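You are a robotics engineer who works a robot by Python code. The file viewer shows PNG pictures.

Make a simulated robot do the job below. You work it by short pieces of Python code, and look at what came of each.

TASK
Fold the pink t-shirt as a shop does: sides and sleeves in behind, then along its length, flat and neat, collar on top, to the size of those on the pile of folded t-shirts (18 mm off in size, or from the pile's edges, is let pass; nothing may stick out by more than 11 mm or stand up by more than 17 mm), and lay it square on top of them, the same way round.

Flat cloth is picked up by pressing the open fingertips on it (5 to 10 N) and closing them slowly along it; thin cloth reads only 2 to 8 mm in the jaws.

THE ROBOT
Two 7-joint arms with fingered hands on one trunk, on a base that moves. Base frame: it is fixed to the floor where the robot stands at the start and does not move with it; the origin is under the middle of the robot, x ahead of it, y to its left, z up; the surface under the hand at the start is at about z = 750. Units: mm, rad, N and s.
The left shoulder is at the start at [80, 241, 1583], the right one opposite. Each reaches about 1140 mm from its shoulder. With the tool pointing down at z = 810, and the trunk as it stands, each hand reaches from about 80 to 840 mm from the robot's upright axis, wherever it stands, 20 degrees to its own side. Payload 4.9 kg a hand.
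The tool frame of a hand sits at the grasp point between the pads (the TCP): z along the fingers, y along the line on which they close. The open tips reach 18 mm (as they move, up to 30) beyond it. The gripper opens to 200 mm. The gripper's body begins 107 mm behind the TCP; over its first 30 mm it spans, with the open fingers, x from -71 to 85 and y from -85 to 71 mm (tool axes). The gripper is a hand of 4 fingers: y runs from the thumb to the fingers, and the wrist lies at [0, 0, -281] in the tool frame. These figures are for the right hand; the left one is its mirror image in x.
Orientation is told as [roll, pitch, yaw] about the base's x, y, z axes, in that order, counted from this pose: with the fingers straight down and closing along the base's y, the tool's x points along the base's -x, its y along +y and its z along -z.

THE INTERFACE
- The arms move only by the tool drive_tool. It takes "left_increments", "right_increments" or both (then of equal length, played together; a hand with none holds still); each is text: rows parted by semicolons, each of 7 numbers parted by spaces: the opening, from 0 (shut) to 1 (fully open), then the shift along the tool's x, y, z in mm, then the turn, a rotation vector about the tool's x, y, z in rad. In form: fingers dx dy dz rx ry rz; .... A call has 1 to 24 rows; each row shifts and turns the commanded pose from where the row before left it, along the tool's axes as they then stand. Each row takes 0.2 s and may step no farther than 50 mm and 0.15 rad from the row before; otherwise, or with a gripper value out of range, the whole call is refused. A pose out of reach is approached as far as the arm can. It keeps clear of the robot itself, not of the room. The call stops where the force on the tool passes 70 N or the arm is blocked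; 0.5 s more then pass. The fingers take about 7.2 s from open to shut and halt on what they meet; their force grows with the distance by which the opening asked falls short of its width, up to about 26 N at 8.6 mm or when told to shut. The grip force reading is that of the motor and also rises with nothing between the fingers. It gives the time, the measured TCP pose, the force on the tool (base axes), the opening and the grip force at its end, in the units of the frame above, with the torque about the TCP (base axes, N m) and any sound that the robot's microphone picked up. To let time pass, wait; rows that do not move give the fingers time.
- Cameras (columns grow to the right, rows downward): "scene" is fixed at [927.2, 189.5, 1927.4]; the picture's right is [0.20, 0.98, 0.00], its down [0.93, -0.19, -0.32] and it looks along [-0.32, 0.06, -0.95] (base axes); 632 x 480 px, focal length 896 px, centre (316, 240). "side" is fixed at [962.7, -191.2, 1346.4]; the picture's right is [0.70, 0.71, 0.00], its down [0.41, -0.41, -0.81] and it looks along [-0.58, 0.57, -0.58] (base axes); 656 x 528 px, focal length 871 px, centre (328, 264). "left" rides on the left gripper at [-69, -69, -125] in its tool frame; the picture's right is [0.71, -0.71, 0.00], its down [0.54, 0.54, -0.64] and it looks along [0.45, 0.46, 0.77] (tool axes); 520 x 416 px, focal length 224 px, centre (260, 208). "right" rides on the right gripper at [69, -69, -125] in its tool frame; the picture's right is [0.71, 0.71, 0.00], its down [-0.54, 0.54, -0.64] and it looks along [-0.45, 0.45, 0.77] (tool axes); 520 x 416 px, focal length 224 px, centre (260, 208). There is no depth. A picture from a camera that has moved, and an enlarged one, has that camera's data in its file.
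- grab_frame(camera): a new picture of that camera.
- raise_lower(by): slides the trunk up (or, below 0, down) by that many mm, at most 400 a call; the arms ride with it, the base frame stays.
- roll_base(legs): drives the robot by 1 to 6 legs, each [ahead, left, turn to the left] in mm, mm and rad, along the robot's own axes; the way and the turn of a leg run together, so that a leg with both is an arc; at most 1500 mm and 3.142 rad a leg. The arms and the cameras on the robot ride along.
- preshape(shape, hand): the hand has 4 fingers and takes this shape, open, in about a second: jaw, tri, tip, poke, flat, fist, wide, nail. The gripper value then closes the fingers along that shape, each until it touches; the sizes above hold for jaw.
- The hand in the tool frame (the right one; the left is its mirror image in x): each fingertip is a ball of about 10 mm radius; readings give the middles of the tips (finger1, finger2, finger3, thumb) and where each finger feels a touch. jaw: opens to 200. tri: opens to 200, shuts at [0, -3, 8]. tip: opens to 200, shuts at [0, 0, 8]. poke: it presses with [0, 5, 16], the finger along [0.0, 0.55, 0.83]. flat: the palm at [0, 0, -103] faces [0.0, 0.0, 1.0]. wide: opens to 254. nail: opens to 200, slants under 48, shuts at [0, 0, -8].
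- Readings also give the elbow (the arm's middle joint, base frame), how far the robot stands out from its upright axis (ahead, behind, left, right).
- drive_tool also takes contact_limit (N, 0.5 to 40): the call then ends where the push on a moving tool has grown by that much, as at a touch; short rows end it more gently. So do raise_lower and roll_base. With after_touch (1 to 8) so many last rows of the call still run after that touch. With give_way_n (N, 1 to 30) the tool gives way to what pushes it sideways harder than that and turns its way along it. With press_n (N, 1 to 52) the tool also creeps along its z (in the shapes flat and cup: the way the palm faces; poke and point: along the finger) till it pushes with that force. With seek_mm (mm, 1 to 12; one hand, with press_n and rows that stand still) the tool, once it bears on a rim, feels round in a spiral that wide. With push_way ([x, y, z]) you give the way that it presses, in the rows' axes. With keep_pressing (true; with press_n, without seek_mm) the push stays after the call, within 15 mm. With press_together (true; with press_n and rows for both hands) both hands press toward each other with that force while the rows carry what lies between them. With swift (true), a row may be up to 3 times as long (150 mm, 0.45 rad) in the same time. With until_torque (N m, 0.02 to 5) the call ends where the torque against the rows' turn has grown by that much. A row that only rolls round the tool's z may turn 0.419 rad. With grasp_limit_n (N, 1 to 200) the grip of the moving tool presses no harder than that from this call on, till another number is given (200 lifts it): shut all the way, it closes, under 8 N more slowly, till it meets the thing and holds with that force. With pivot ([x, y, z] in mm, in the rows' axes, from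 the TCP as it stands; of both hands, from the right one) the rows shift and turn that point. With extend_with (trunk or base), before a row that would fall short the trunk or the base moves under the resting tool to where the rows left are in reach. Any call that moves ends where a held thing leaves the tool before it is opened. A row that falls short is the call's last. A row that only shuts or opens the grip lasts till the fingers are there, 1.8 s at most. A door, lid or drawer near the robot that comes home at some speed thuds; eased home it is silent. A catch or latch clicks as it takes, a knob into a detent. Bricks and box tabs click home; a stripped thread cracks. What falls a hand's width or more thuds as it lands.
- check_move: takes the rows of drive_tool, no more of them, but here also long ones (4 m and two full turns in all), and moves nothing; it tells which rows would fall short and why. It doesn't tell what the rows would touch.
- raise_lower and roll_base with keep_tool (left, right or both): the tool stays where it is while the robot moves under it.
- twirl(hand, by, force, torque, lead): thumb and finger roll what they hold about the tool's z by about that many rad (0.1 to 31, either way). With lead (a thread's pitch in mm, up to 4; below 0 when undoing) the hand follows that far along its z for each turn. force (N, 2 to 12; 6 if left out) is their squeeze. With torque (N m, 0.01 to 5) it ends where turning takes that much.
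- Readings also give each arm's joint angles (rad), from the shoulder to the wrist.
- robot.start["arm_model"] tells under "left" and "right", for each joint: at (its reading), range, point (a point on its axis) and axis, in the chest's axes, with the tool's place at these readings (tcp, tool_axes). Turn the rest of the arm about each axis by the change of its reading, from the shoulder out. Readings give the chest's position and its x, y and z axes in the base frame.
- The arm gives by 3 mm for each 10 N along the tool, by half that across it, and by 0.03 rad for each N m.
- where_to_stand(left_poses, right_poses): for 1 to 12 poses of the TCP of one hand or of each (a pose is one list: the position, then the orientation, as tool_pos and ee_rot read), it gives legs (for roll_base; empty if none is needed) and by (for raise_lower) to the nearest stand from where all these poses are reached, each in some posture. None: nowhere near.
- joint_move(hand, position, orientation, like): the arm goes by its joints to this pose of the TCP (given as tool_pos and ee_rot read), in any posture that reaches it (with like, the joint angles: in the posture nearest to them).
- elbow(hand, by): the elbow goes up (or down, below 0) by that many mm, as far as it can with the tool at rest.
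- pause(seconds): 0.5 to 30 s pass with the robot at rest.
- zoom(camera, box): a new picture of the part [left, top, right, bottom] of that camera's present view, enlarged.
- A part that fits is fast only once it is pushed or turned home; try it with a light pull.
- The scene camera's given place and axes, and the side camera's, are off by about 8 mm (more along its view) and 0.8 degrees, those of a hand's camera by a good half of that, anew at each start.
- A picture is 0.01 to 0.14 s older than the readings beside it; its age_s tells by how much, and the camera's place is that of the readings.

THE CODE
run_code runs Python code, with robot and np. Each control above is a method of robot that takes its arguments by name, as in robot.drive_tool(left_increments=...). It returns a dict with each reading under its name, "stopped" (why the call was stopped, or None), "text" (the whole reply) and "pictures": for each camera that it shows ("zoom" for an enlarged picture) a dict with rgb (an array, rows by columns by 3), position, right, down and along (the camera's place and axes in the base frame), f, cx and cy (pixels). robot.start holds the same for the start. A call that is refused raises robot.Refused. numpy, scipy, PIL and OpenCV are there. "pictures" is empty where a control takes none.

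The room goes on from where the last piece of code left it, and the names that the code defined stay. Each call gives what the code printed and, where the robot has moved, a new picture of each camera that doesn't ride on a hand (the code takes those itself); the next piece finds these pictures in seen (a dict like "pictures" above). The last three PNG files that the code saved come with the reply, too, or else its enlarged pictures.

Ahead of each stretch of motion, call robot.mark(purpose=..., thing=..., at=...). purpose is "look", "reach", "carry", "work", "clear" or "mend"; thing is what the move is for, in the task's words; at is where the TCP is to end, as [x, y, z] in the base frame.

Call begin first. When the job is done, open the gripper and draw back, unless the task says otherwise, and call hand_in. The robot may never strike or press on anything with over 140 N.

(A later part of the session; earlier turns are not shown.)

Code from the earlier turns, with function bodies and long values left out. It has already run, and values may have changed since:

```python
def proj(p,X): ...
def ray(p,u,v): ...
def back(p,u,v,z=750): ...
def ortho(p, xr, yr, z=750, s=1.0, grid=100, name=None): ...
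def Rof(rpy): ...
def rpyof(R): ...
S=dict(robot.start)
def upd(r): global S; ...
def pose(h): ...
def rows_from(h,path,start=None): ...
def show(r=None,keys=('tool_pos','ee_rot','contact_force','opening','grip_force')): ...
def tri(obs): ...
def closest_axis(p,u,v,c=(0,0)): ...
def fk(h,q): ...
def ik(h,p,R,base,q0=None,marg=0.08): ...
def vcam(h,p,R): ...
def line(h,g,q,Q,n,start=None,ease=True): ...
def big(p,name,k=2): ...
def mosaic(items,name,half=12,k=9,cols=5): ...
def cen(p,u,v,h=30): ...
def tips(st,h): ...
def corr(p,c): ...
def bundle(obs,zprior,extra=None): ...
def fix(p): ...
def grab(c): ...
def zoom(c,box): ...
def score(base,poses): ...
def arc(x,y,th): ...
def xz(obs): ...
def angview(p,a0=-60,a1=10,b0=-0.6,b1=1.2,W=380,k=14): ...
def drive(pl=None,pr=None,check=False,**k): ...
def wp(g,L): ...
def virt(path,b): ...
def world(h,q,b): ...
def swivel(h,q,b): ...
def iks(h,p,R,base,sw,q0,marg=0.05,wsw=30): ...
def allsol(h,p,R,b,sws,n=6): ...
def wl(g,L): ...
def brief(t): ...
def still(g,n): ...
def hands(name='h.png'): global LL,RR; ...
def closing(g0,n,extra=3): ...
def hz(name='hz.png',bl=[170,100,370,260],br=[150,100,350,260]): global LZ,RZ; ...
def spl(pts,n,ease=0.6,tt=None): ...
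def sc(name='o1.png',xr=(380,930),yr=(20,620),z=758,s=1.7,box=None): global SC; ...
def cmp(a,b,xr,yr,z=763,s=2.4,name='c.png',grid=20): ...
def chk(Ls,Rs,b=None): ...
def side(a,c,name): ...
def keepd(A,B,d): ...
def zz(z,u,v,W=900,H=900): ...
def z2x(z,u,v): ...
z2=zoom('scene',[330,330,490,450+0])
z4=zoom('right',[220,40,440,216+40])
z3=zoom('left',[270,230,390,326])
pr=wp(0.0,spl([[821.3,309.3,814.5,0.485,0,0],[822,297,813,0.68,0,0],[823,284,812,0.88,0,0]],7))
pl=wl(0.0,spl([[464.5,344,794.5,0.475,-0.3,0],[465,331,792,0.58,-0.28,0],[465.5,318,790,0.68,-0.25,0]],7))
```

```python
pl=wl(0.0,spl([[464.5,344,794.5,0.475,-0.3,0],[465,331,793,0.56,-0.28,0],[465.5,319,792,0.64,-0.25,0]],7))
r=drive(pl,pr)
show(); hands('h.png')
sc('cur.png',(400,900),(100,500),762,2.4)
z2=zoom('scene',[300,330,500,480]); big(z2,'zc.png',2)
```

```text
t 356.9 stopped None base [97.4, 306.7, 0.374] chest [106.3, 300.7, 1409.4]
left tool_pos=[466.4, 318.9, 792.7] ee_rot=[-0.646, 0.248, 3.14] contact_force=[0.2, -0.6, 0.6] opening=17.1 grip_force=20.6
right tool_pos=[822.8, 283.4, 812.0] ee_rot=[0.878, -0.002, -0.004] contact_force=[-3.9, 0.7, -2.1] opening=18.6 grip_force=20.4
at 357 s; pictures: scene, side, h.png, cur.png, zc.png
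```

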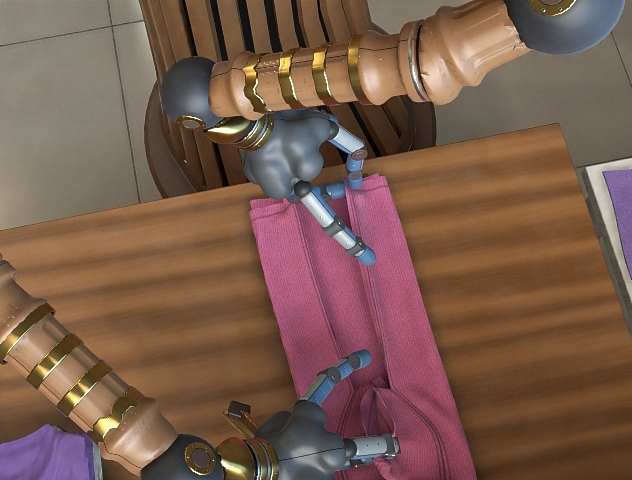

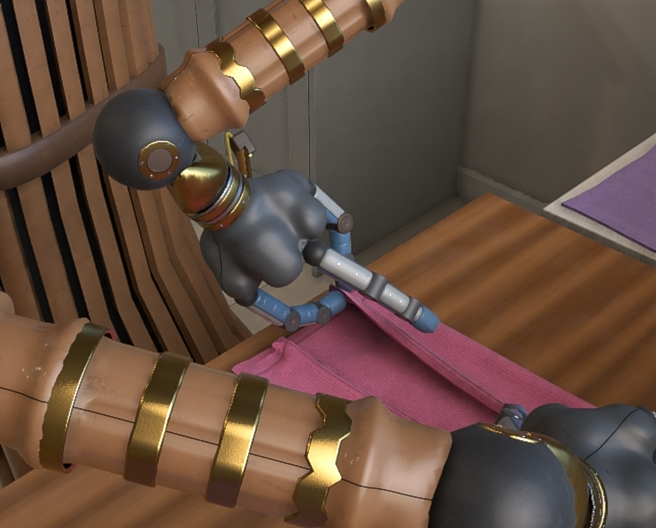

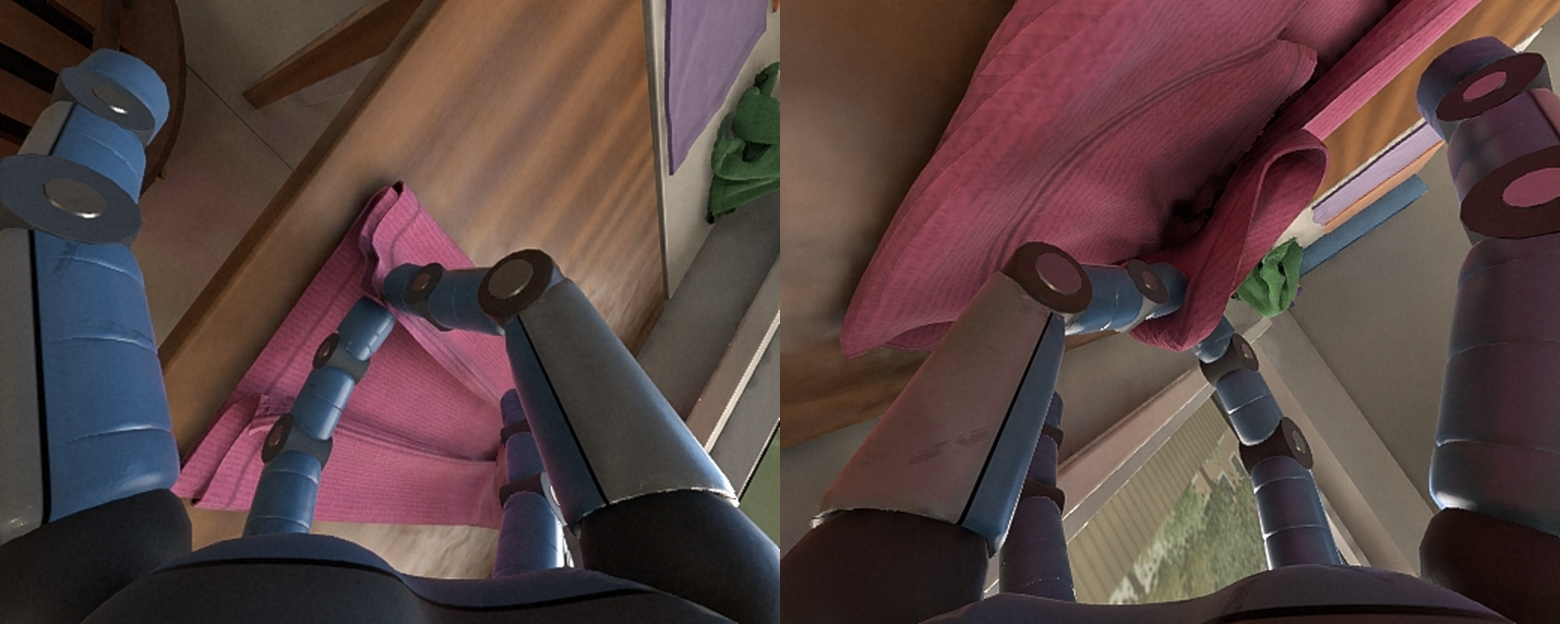

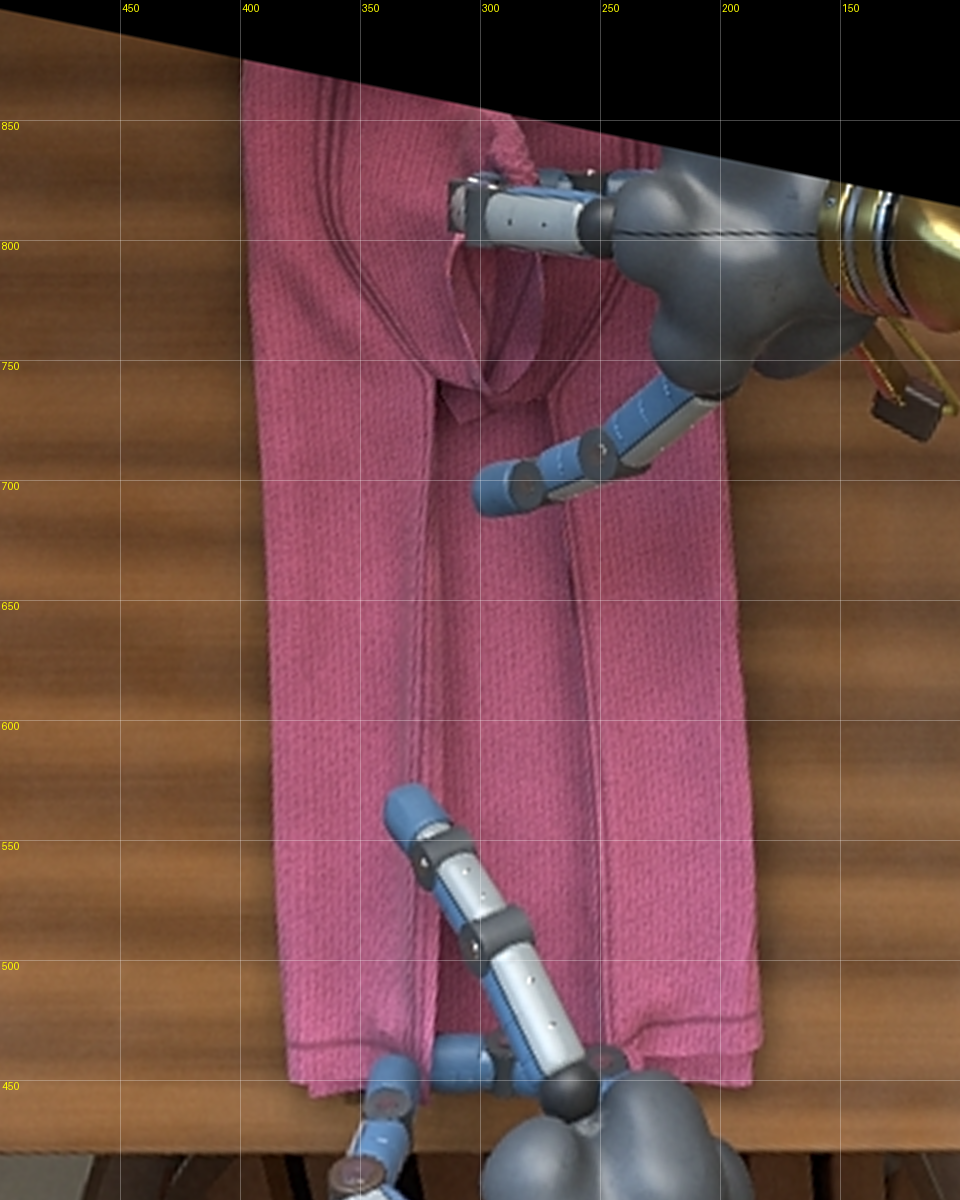

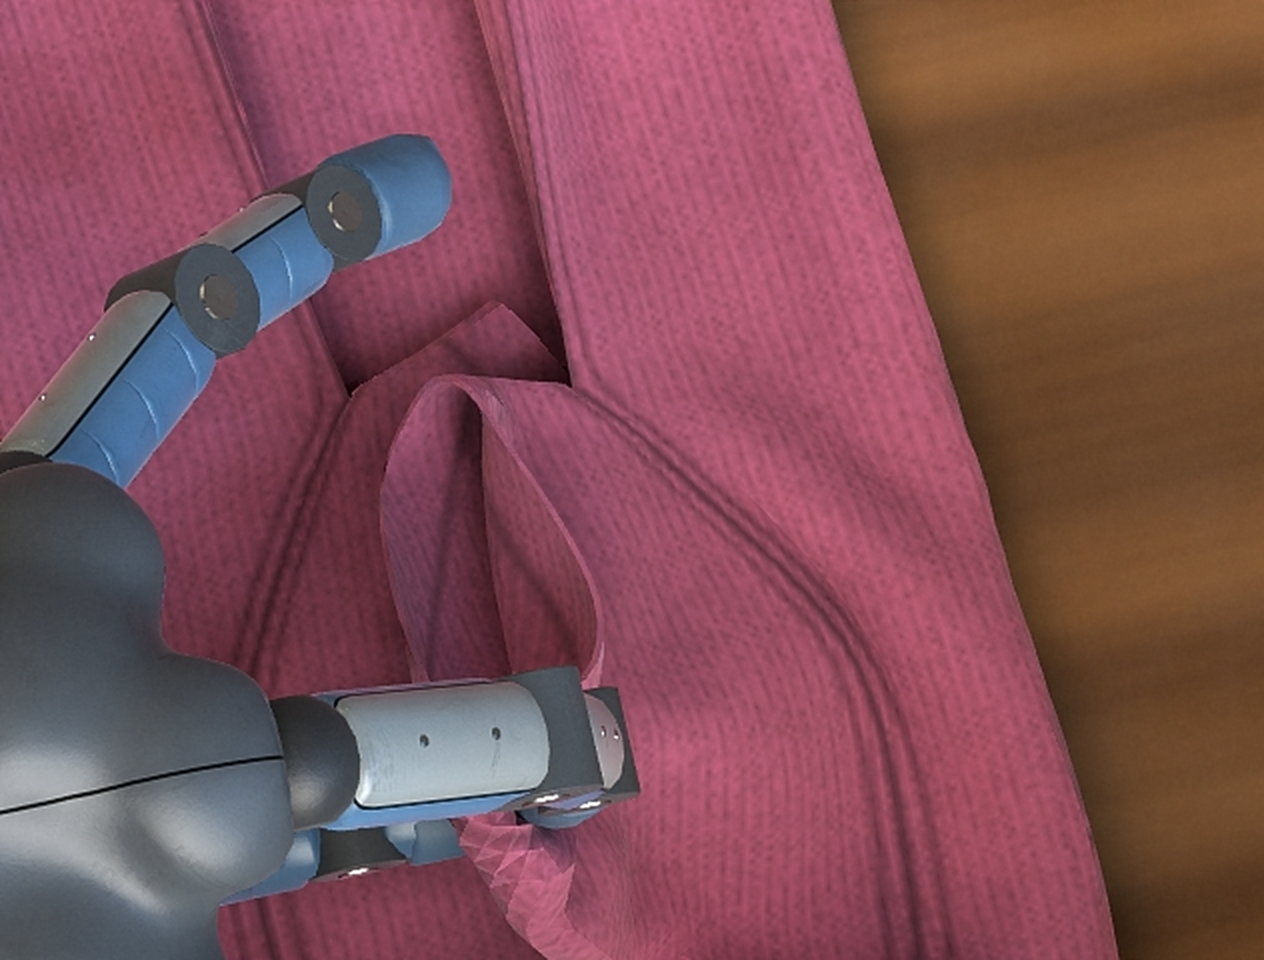

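```python
robot.mark(purpose='clear',thing='pink t-shirt (let go of left side and sleeve)',at=[824,245,814])
RRq=pose('right')[1]; RLq=pose('left')[1]
gs=[0.11,0.14,0.16,0.16,0.16,0.16,0.16]
dyr=[0,-2,-6,-13,-22,-31,-38]; dzr=[1,2,3,3,2,1,0]
dyl=[0,-1,-4,-9,-15,-21,-26]; dzl=[1,2,3,3,3,3,3]
pr=[(g,np.array([823,283.5+dy,812+dz]),RRq) for g,dy,dz in zip(gs,dyr,dzr)]
pl=[(g,np.array([466,319+dy,792.5+dz]),RLq) for g,dy,dz in zip(gs,dyl,dzl)]
r=drive(pl,pr)
show(); hands('h.png')
z2=zoom('scene',[300,330,500,480]); big(z2,'zc.png',2)
z5=zoom('scene',[240,140,420,275]); big(z5,'zh.png',2)
```

```text
t 359.6 stopped None base [97.4, 306.7, 0.374] chest [106.3, 300.6, 1410.2]
left tool_pos=[465.8, 292.8, 795.7] ee_rot=[-0.646, 0.248, 3.14] contact_force=[1.0, 0.4, -1.3] opening=32.5 grip_force=0.0
right tool_pos=[822.7, 246.6, 812.7] ee_rot=[0.878, 0.0, -0.004] contact_force=[-3.2, 1.6, -1.4] opening=33.4 grip_force=0.0
at 360 s; pictures: scene, side, h.png, zc.png, zh.png
```

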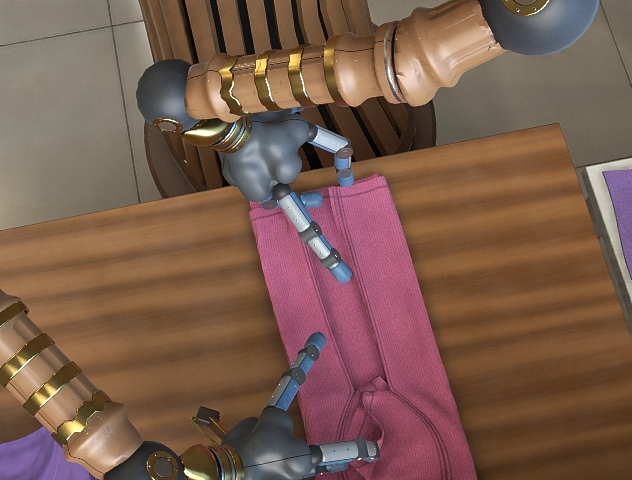

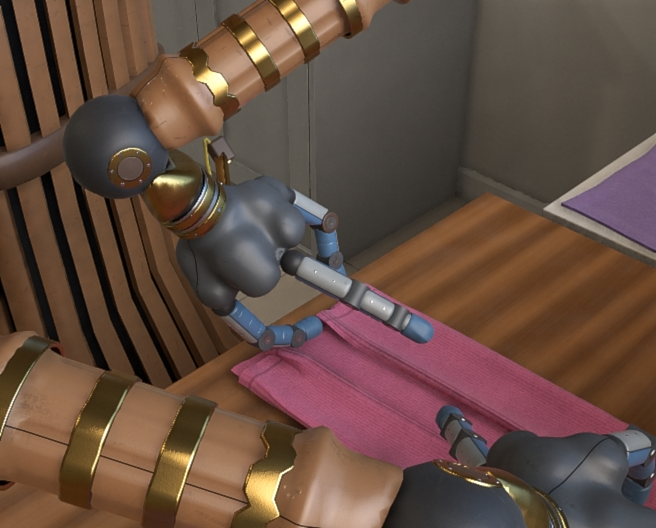

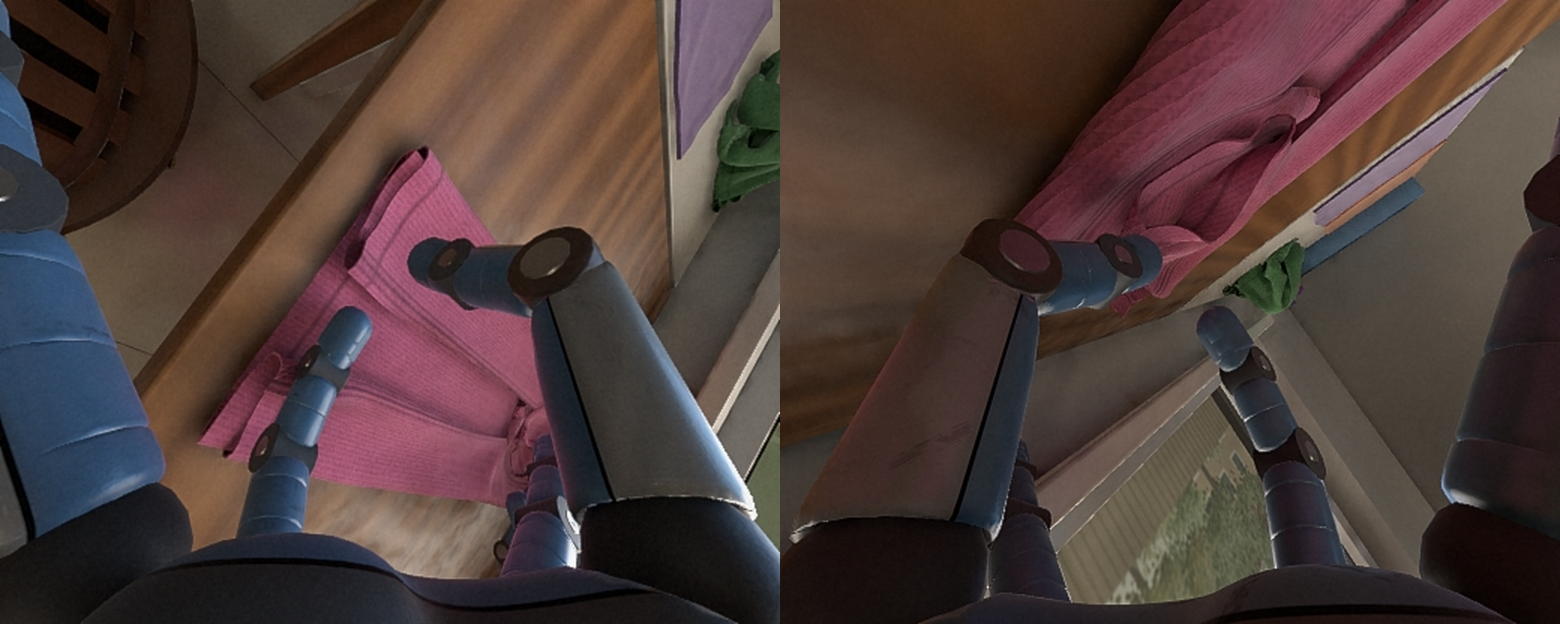

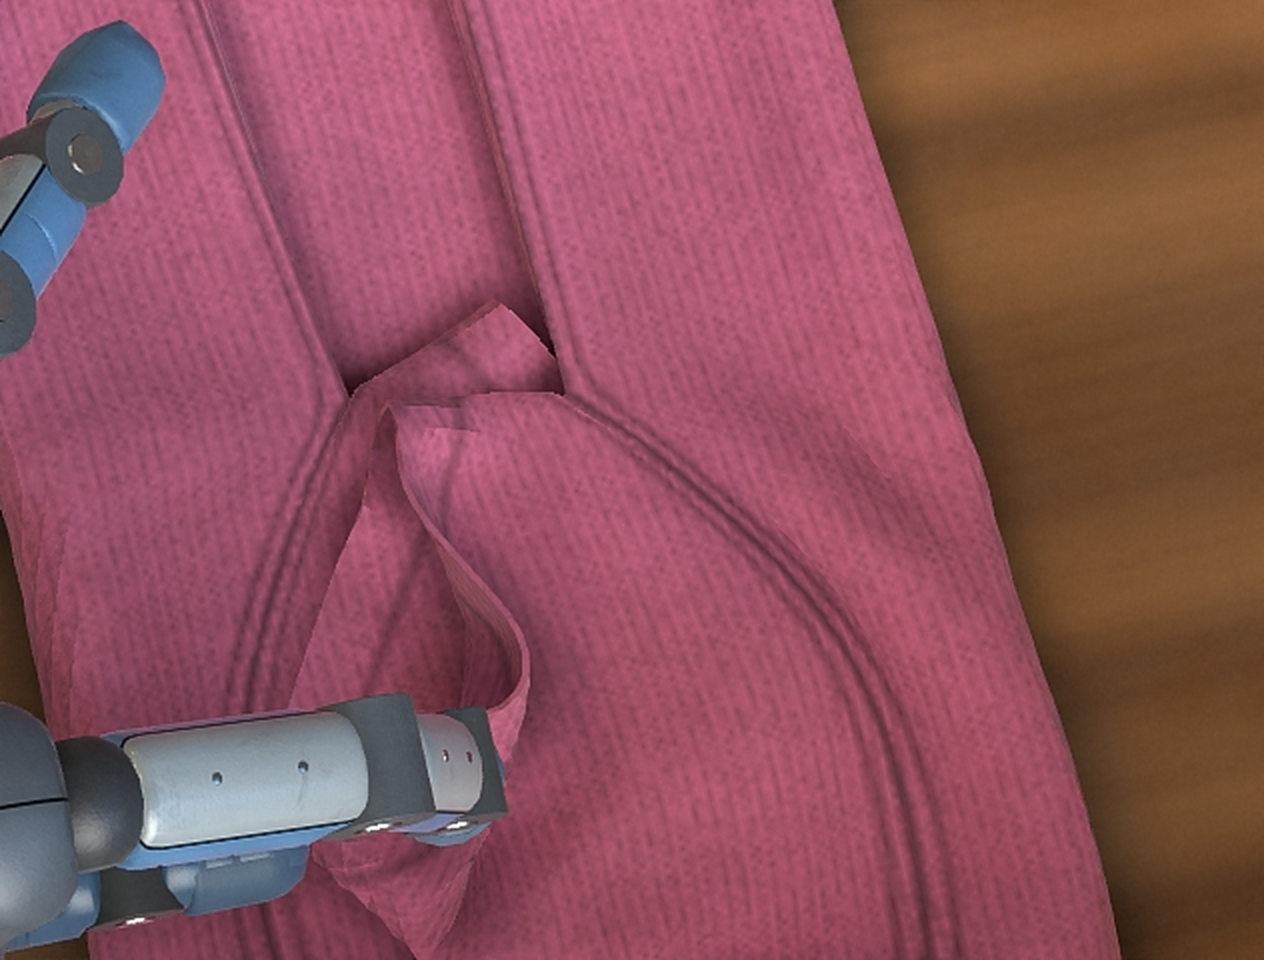

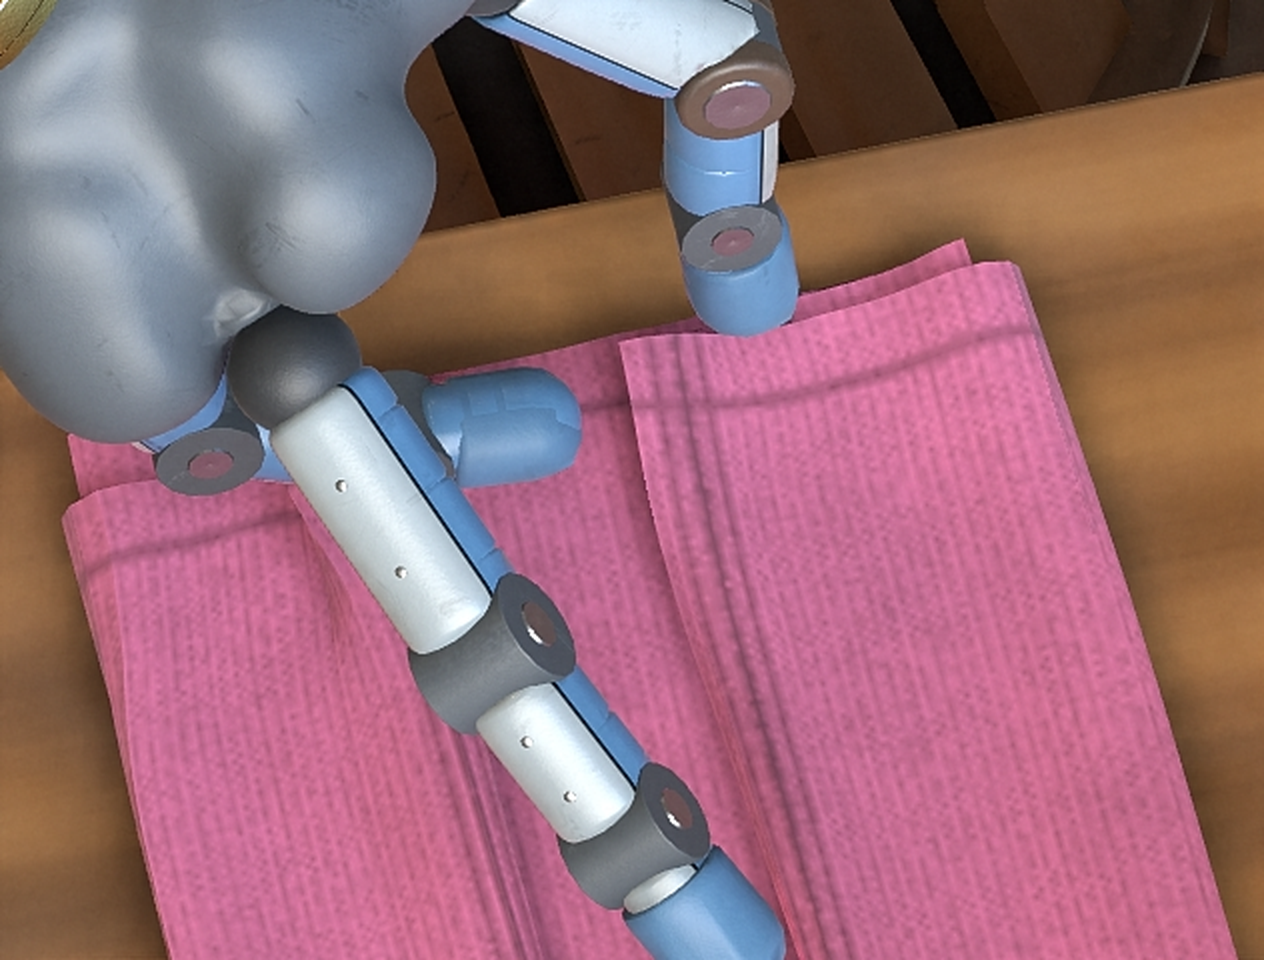

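```python
z4=zoom('right',[200,40,400,200+20]); big(z4,'zr.png',2)
z3=zoom('left',[310,250,400,340]); big(z3,'zl.png',2)
print(tips(S,'right'))
```

```text
[array([676.15962111, 236.79833055, 821.32233318]), array([822.39074189, 269.28615151, 827.6603773 ]), array([968.95989791, 236.28193037, 820.38893379]), array([822.85758186, 235.9951215 , 787.71216856])]
at 360 s; pictures: zr.png, zl.png
```

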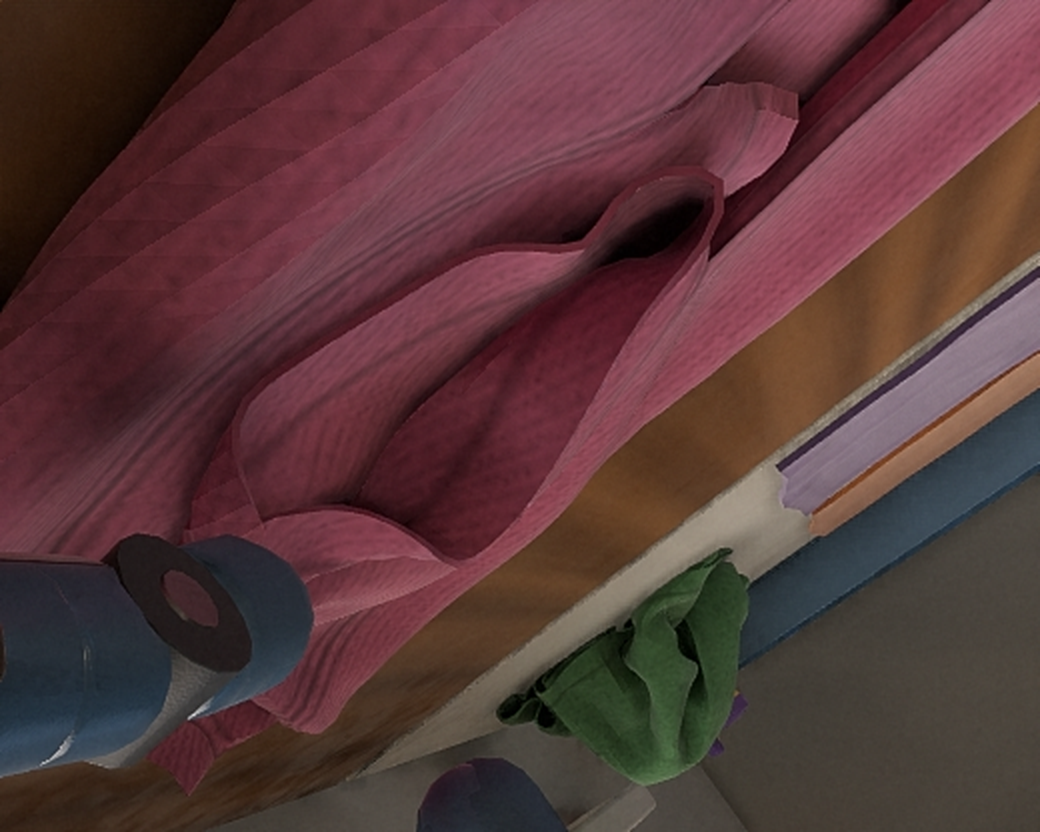

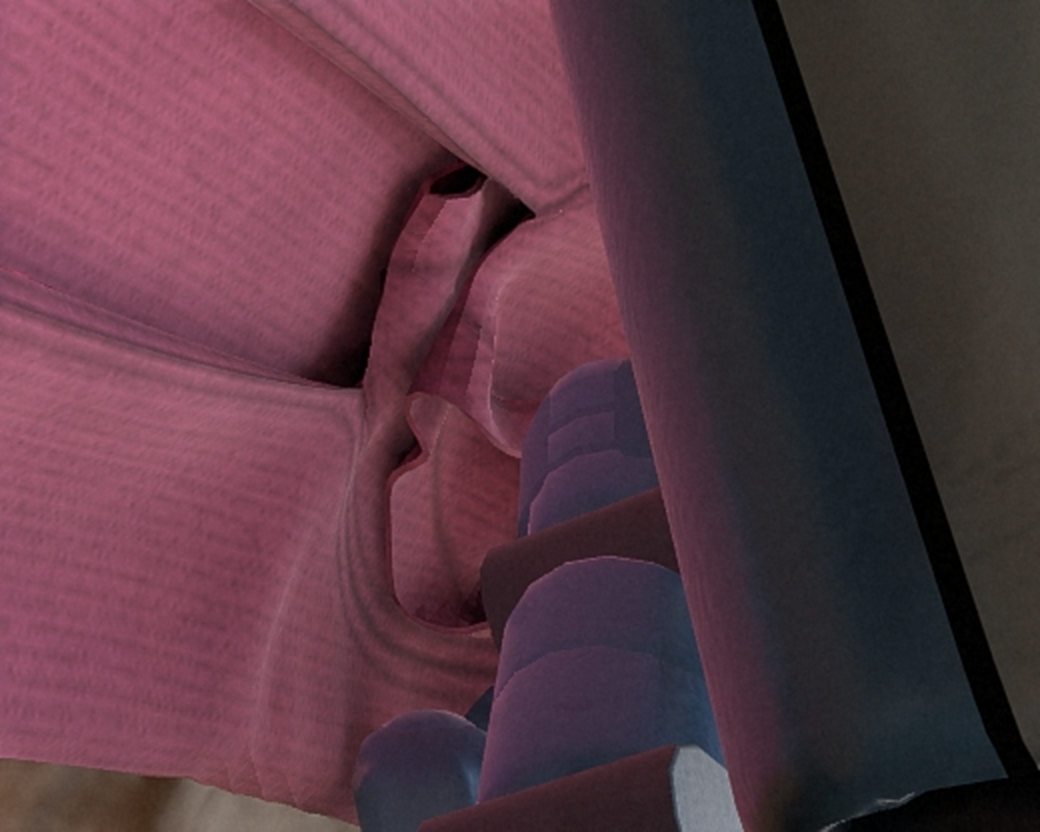

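```python
for k,L in {'apex':[(z2,522,690),(z4,480,552)],'apex2':[(z2,528,665),(z4,520,512)],'lowc':[(z2,390,407),(z4,690,172),(z3,410,398)],'botcuff':[(z2,362,505),(z4,500,248),(z3,392,478)],'armpit2':[(z2,563,395),(z3,537,215)]}.items():
    print(k, tri([z2x(*a) for a in L]))
```

```text
apex (array([803.4, 292.1, 788.9]), [0.3, 0.3])
apex2 (array([796.4, 295.1, 786.7]), [2.1, 2.1])
lowc (array([741.8, 276.7, 769.8]), [3.9, 1.2, 3.6])
botcuff (array([763.4, 264.4, 765.1]), [8.3, 5.5, 5.2])
armpit2 (array([745.6, 313.8, 770.8]), [1.6, 1.6])
at 360 s; pictures: none, as the robot has not moved
```

```python
robot.mark(purpose='work',thing='pink t-shirt (lay the second sleeve cuff flat)',at=[797,290,828])
q=spl([[822.7,246.6,812.7,0.878,0,0],[818,250,838,0.62,0,0],[806,272,848,0.15,0,0],[797,290,830,-0.25,0,0]],12)
pr=wp(0.26,q); pr=[(min(0.26,0.16+0.012*(i+1)),a[1],a[2]) for i,a in enumerate(pr)]
q=spl([[465.8,292.8,795.7,0.646,-0.248,0],[463,288,820,0.45,-0.17,0],[459,283,838,0.0,0,0]],12)
pl=wl(0.5,q); pl=[(min(0.5,0.16+0.034*max(0,i-1)),a[1],a[2]) for i,a in enumerate(pl)]
print(drive(pl,pr,check=True))
r=drive(pl,pr)
show(); hands('h.png')
z2=zoom('scene',[300,330,500,480]); big(z2,'zc.png',2)
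z4=zoom('right',[130,60,390,268]); big(z4,'zr.png',2)
```

```text
every row is in reach
left fingertips at the last pose, as now bent (base frame): [[312.0, 283.0, 851.0], [458.0, 257.0, 830.0], [603.0, 283.0, 852.0], [458.0, 309.0, 830.0]]
right fingertips at the last pose, as now bent (base frame): [[651.0, 293.0, 842.0], [797.0, 313.0, 815.0], [943.0, 293.0, 842.0], [797.0, 263.0, 828.0]]
Traceback (most recent call last):
  File "code156", line 8, in <module>
    r=drive(pl,pr)
  File "code16", line 8, in drive
    r=upd(robot.drive_tool(**a,**k));return r
          ~~~~~~~~~~~~~~~~^^^^^^^^^
Refused: row 6 steps farther than a row can; nothing moved
at 360 s; pictures: scene, side
```

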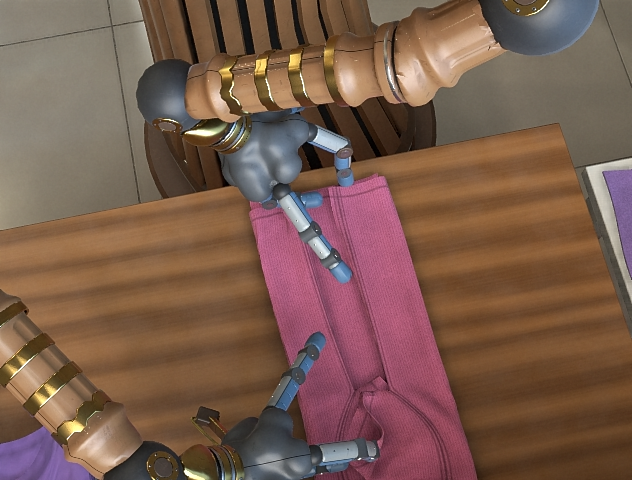

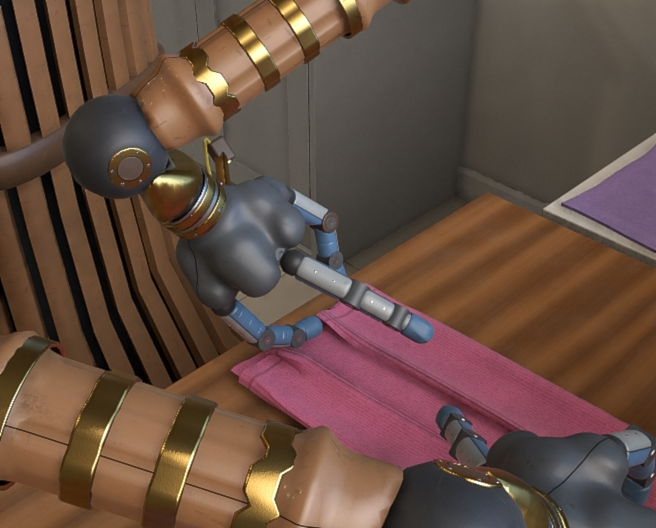

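```python
def maxstep(h,path):
    p0,R0=pose(h); m=[0,0]
    from scipy.spatial.transform import Rotation as Ro
    for g,p,R in path:
        m[0]=max(m[0],np.linalg.norm(p-p0)); m[1]=max(m[1],np.linalg.norm(Ro.from_matrix(R0.T@R).as_rotvec())); p0,R0=p,R
    return np.round(m,3)
q=spl([[822.7,246.6,812.7,0.878,0,0],[818,250,838,0.58,0,0],[806,272,848,0.15,0,0],[797,290,830,-0.25,0,0]],14,0.5,[0,0.3,0.65,1])
pr=wp(0.26,q); pr=[(min(0.26,0.16+0.02*max(0,i-1)),a[1],a[2]) for i,a in enumerate(pr)]
q=spl([[465.8,292.8,795.7,0.646,-0.248,0],[463,288,820,0.42,-0.16,0],[459,283,838,0.0,0,0]],14,0.5,[0,0.4,1])
pl=wl(0.5,q); pl=[(min(0.5,0.16+0.029*max(0,i-1)),a[1],a[2]) for i,a in enumerate(pl)]
print(maxstep('left',pl),maxstep('right',pr))
r=drive(pl,pr)
show(); hands('h.png')
z2=zoom('scene',[300,330,500,480]); big(z2,'zc.png',2)
z4=zoom('right',[130,60,390,268]); big(z4,'zr.png',2)
```

```text
[4.832 0.063] [7.847 0.113]
t 362.8 stopped None base [97.4, 306.7, 0.374] chest [107.2, 304.2, 1409.8]
left tool_pos=[458.9, 283.0, 838.1] ee_rot=[0.003, 0.0, 3.142] contact_force=[0.5, -0.3, -0.4] opening=99.4 grip_force=0.1
right tool_pos=[796.8, 290.3, 830.2] ee_rot=[-0.253, 0.003, 0.0] contact_force=[1.0, -1.5, -0.9] opening=53.0 grip_force=0.0
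at 363 s; pictures: scene, side, h.png, zc.png, zr.png
```

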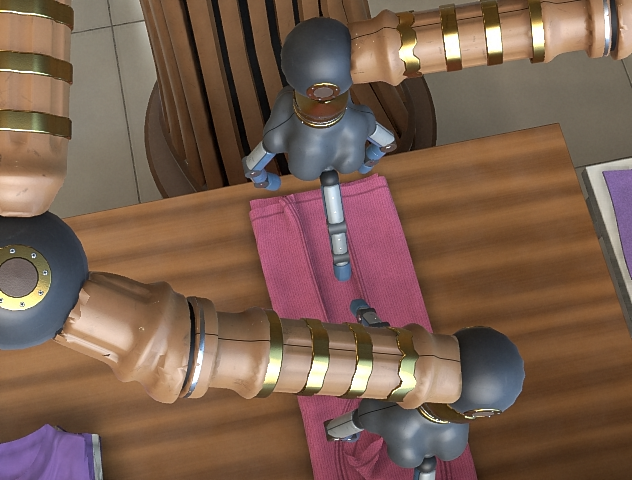

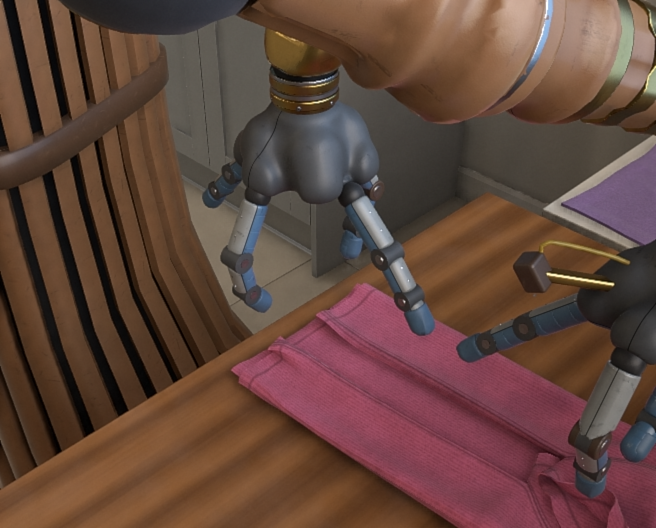

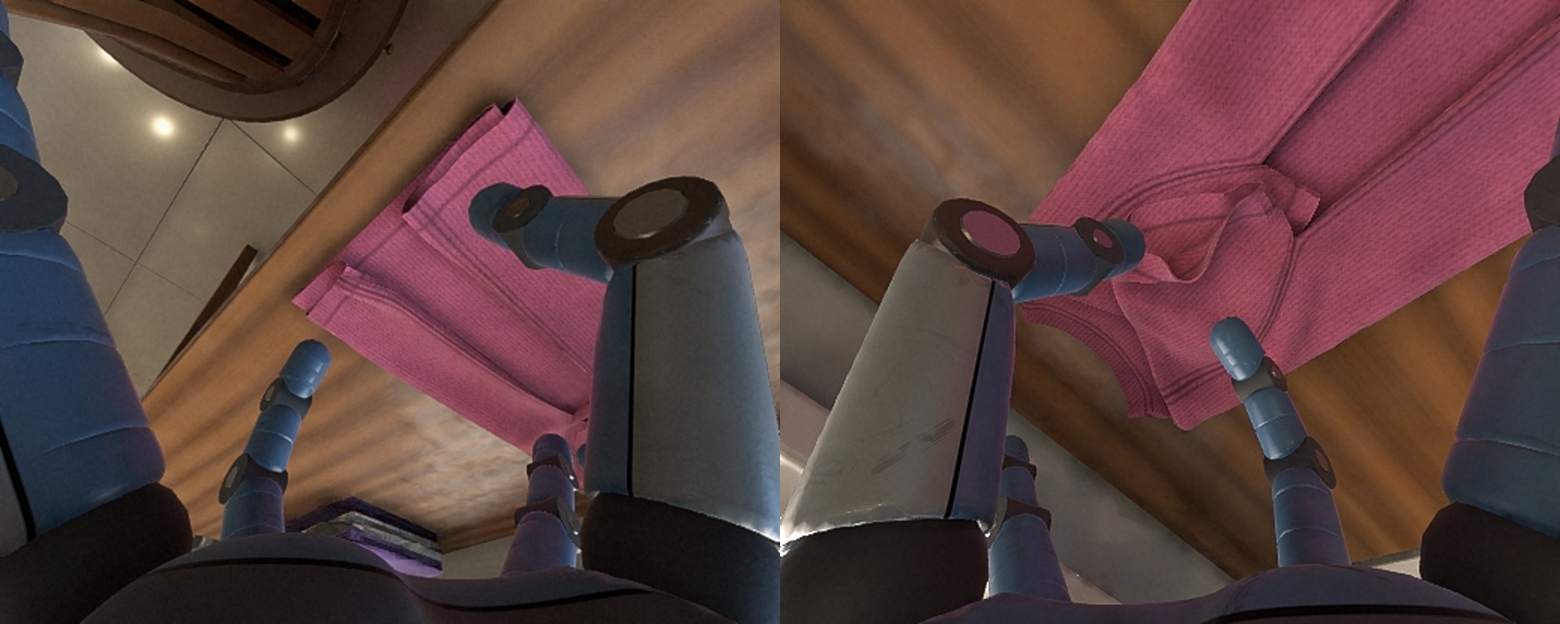

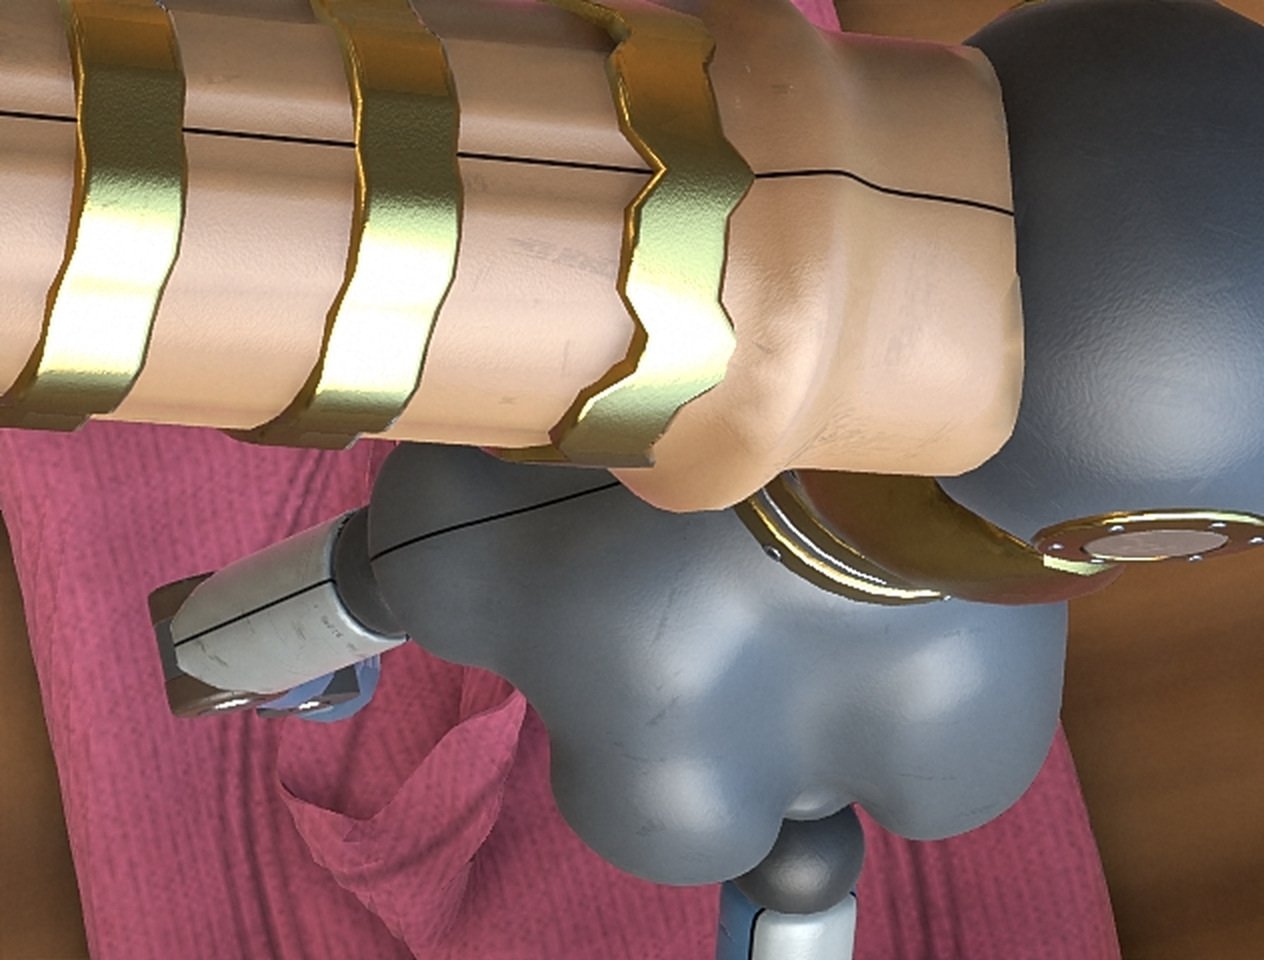

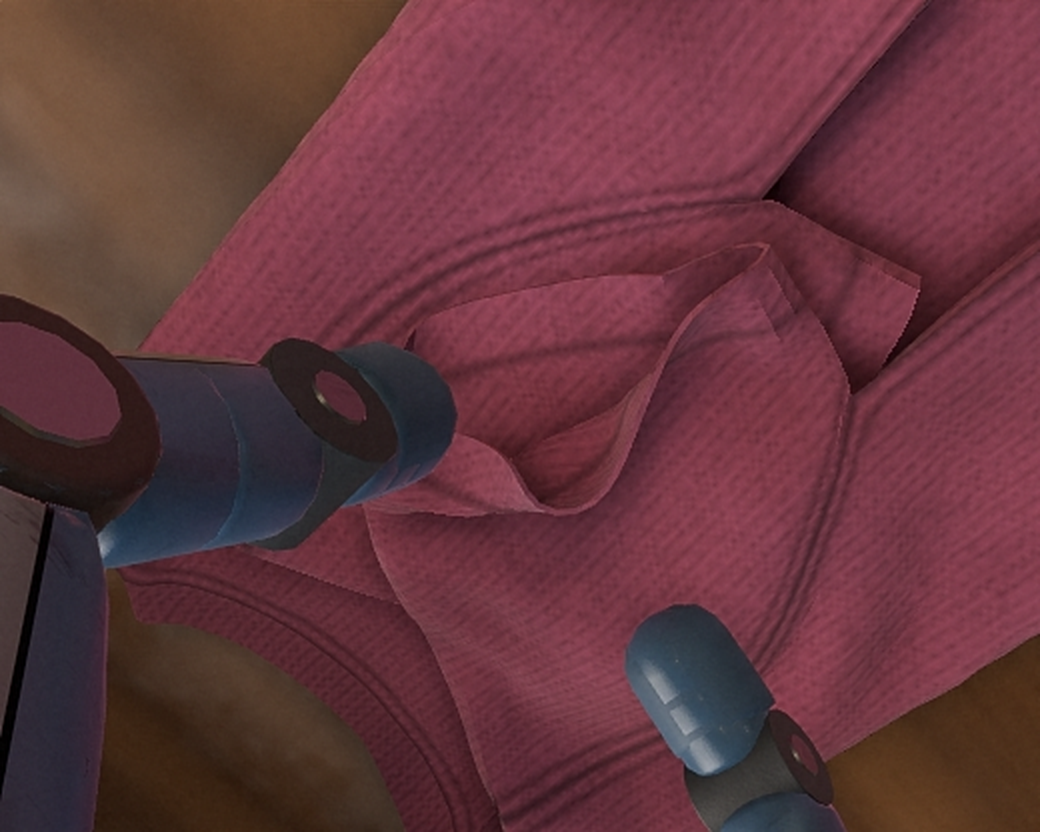

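```python
robot.mark(purpose='work',thing='pink t-shirt (lay the second sleeve cuff flat)',at=[803,236,794])
q=spl([[796.8,290.3,830.2,-0.25,0,0],[797,291,806,-0.25,0,0],[798,280,795,-0.25,0,0],[800,258,794,-0.25,0,0],[803,236,794,-0.25,0,0]],11,0.5)
pr=wp(0.26,q)
for a in pr: print(np.round(a[1],1))
r=drive(None,pr)
show(); print(tips(S,'right')[1])
z4=zoom('right',[150,100,410,308]); big(z4,'zr.png',2)
z2=zoom('scene',[300,330,500,480]); big(z2,'zc.png',1)
z=zoom('side',[480,408,656,528]); big(z,'zs.png',1)
```

```text
[796.8 290.6 824.7]
[796.8 290.9 817.8]
[796.9 291.  810.3]
[797.1 290.  802.7]
[797.8 282.2 795.6]
[798.6 273.6 794.5]
[799.4 263.9 794.1]
[800.3 255.  794. ]
[801.3 247.2 794. ]
[802.3 240.8 794. ]
[803. 236. 794.]
t 365.4 stopped None base [97.4, 306.7, 0.374] chest [107.0, 302.7, 1409.2]
left tool_pos=[458.4, 282.5, 838.6] ee_rot=[0.002, 0.0, 3.142] contact_force=[0.8, -0.2, -0.7] opening=99.6 grip_force=0.1
right tool_pos=[803.0, 235.2, 792.9] ee_rot=[-0.244, -0.005, 0.002] contact_force=[0.1, -0.4, 0.0] opening=53.0 grip_force=0.0
[802.81882212 268.27395637 775.90557195]
at 365 s; pictures: scene, side, zr.png, zc.png, zs.png
```

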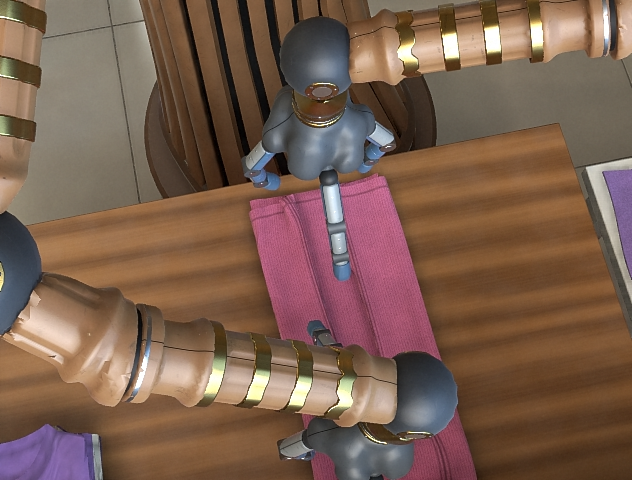

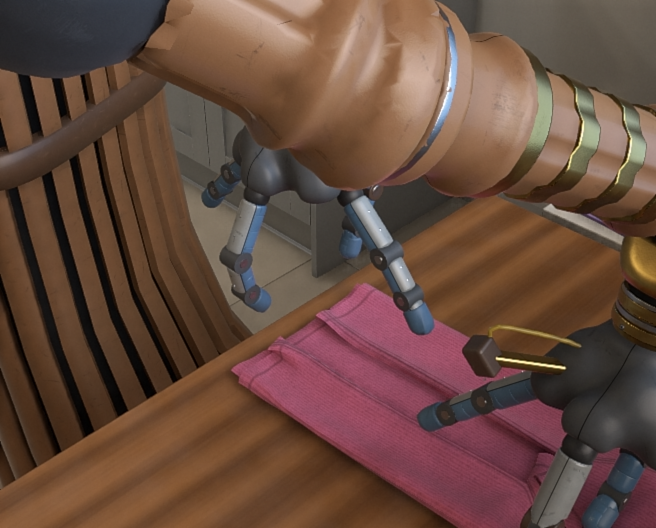

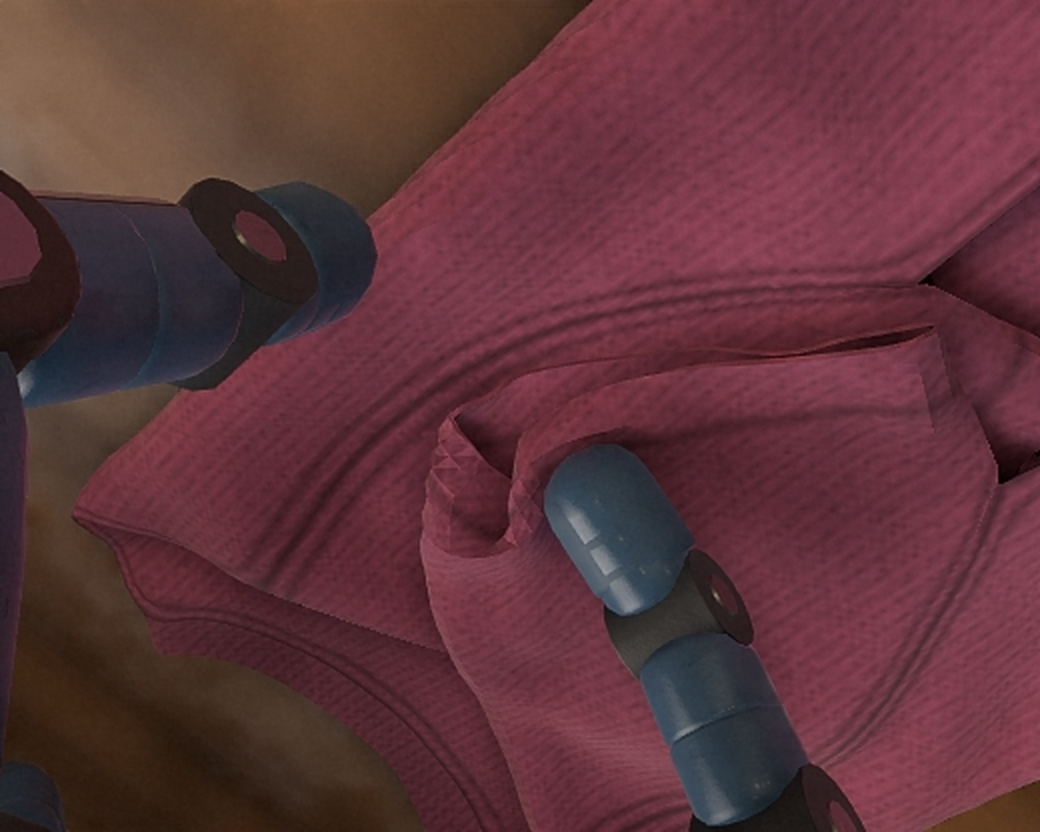

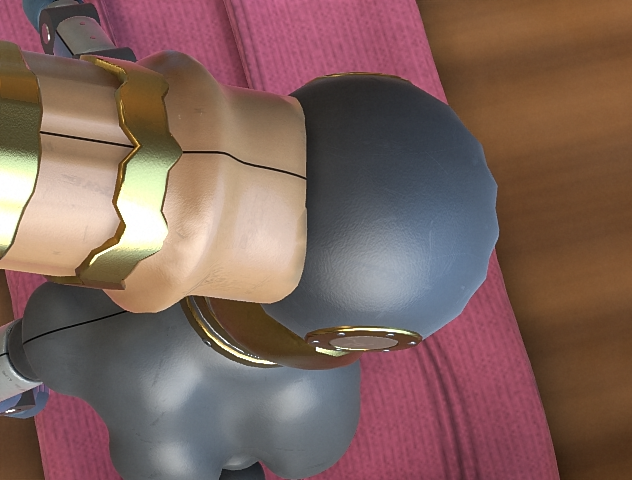

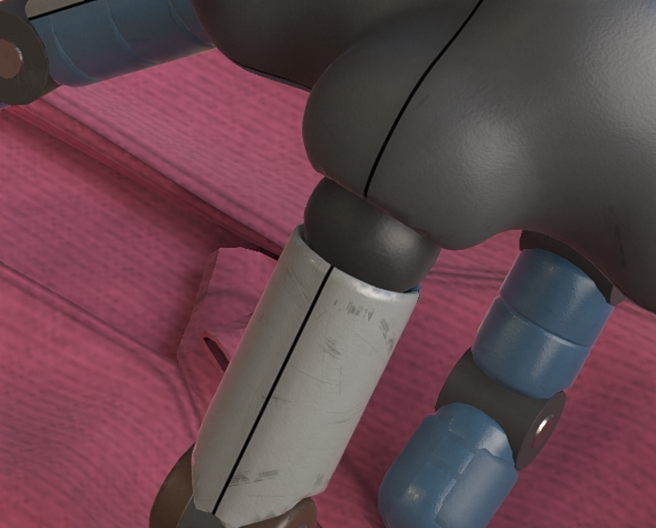

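```python
R_=pr[-1][2]
pr=[(0.26,np.array(p),R_) for p in [[806,231,793.5],[809,226,793],[812,221,792.5],[814,217,792.5]]]
r=drive(None,pr)
show(); print(tips(S,'right')[1])
z4=zoom('right',[150,100,410,308]); big(z4,'zr.png',2)
```

```text
t 366.6 stopped None base [97.4, 306.7, 0.374] chest [107.1, 302.8, 1409.2]
left tool_pos=[458.5, 282.6, 838.6] ee_rot=[0.002, 0.0, 3.142] contact_force=[0.8, -0.2, -0.7] opening=99.6 grip_force=0.2
right tool_pos=[814.2, 217.0, 792.8] ee_rot=[-0.253, -0.002, 0.002] contact_force=[-0.7, 0.0, -0.8] opening=53.0 grip_force=0.0
[813.96874204 249.9195757  775.5090181 ]
at 367 s; pictures: scene, side, zr.png
```

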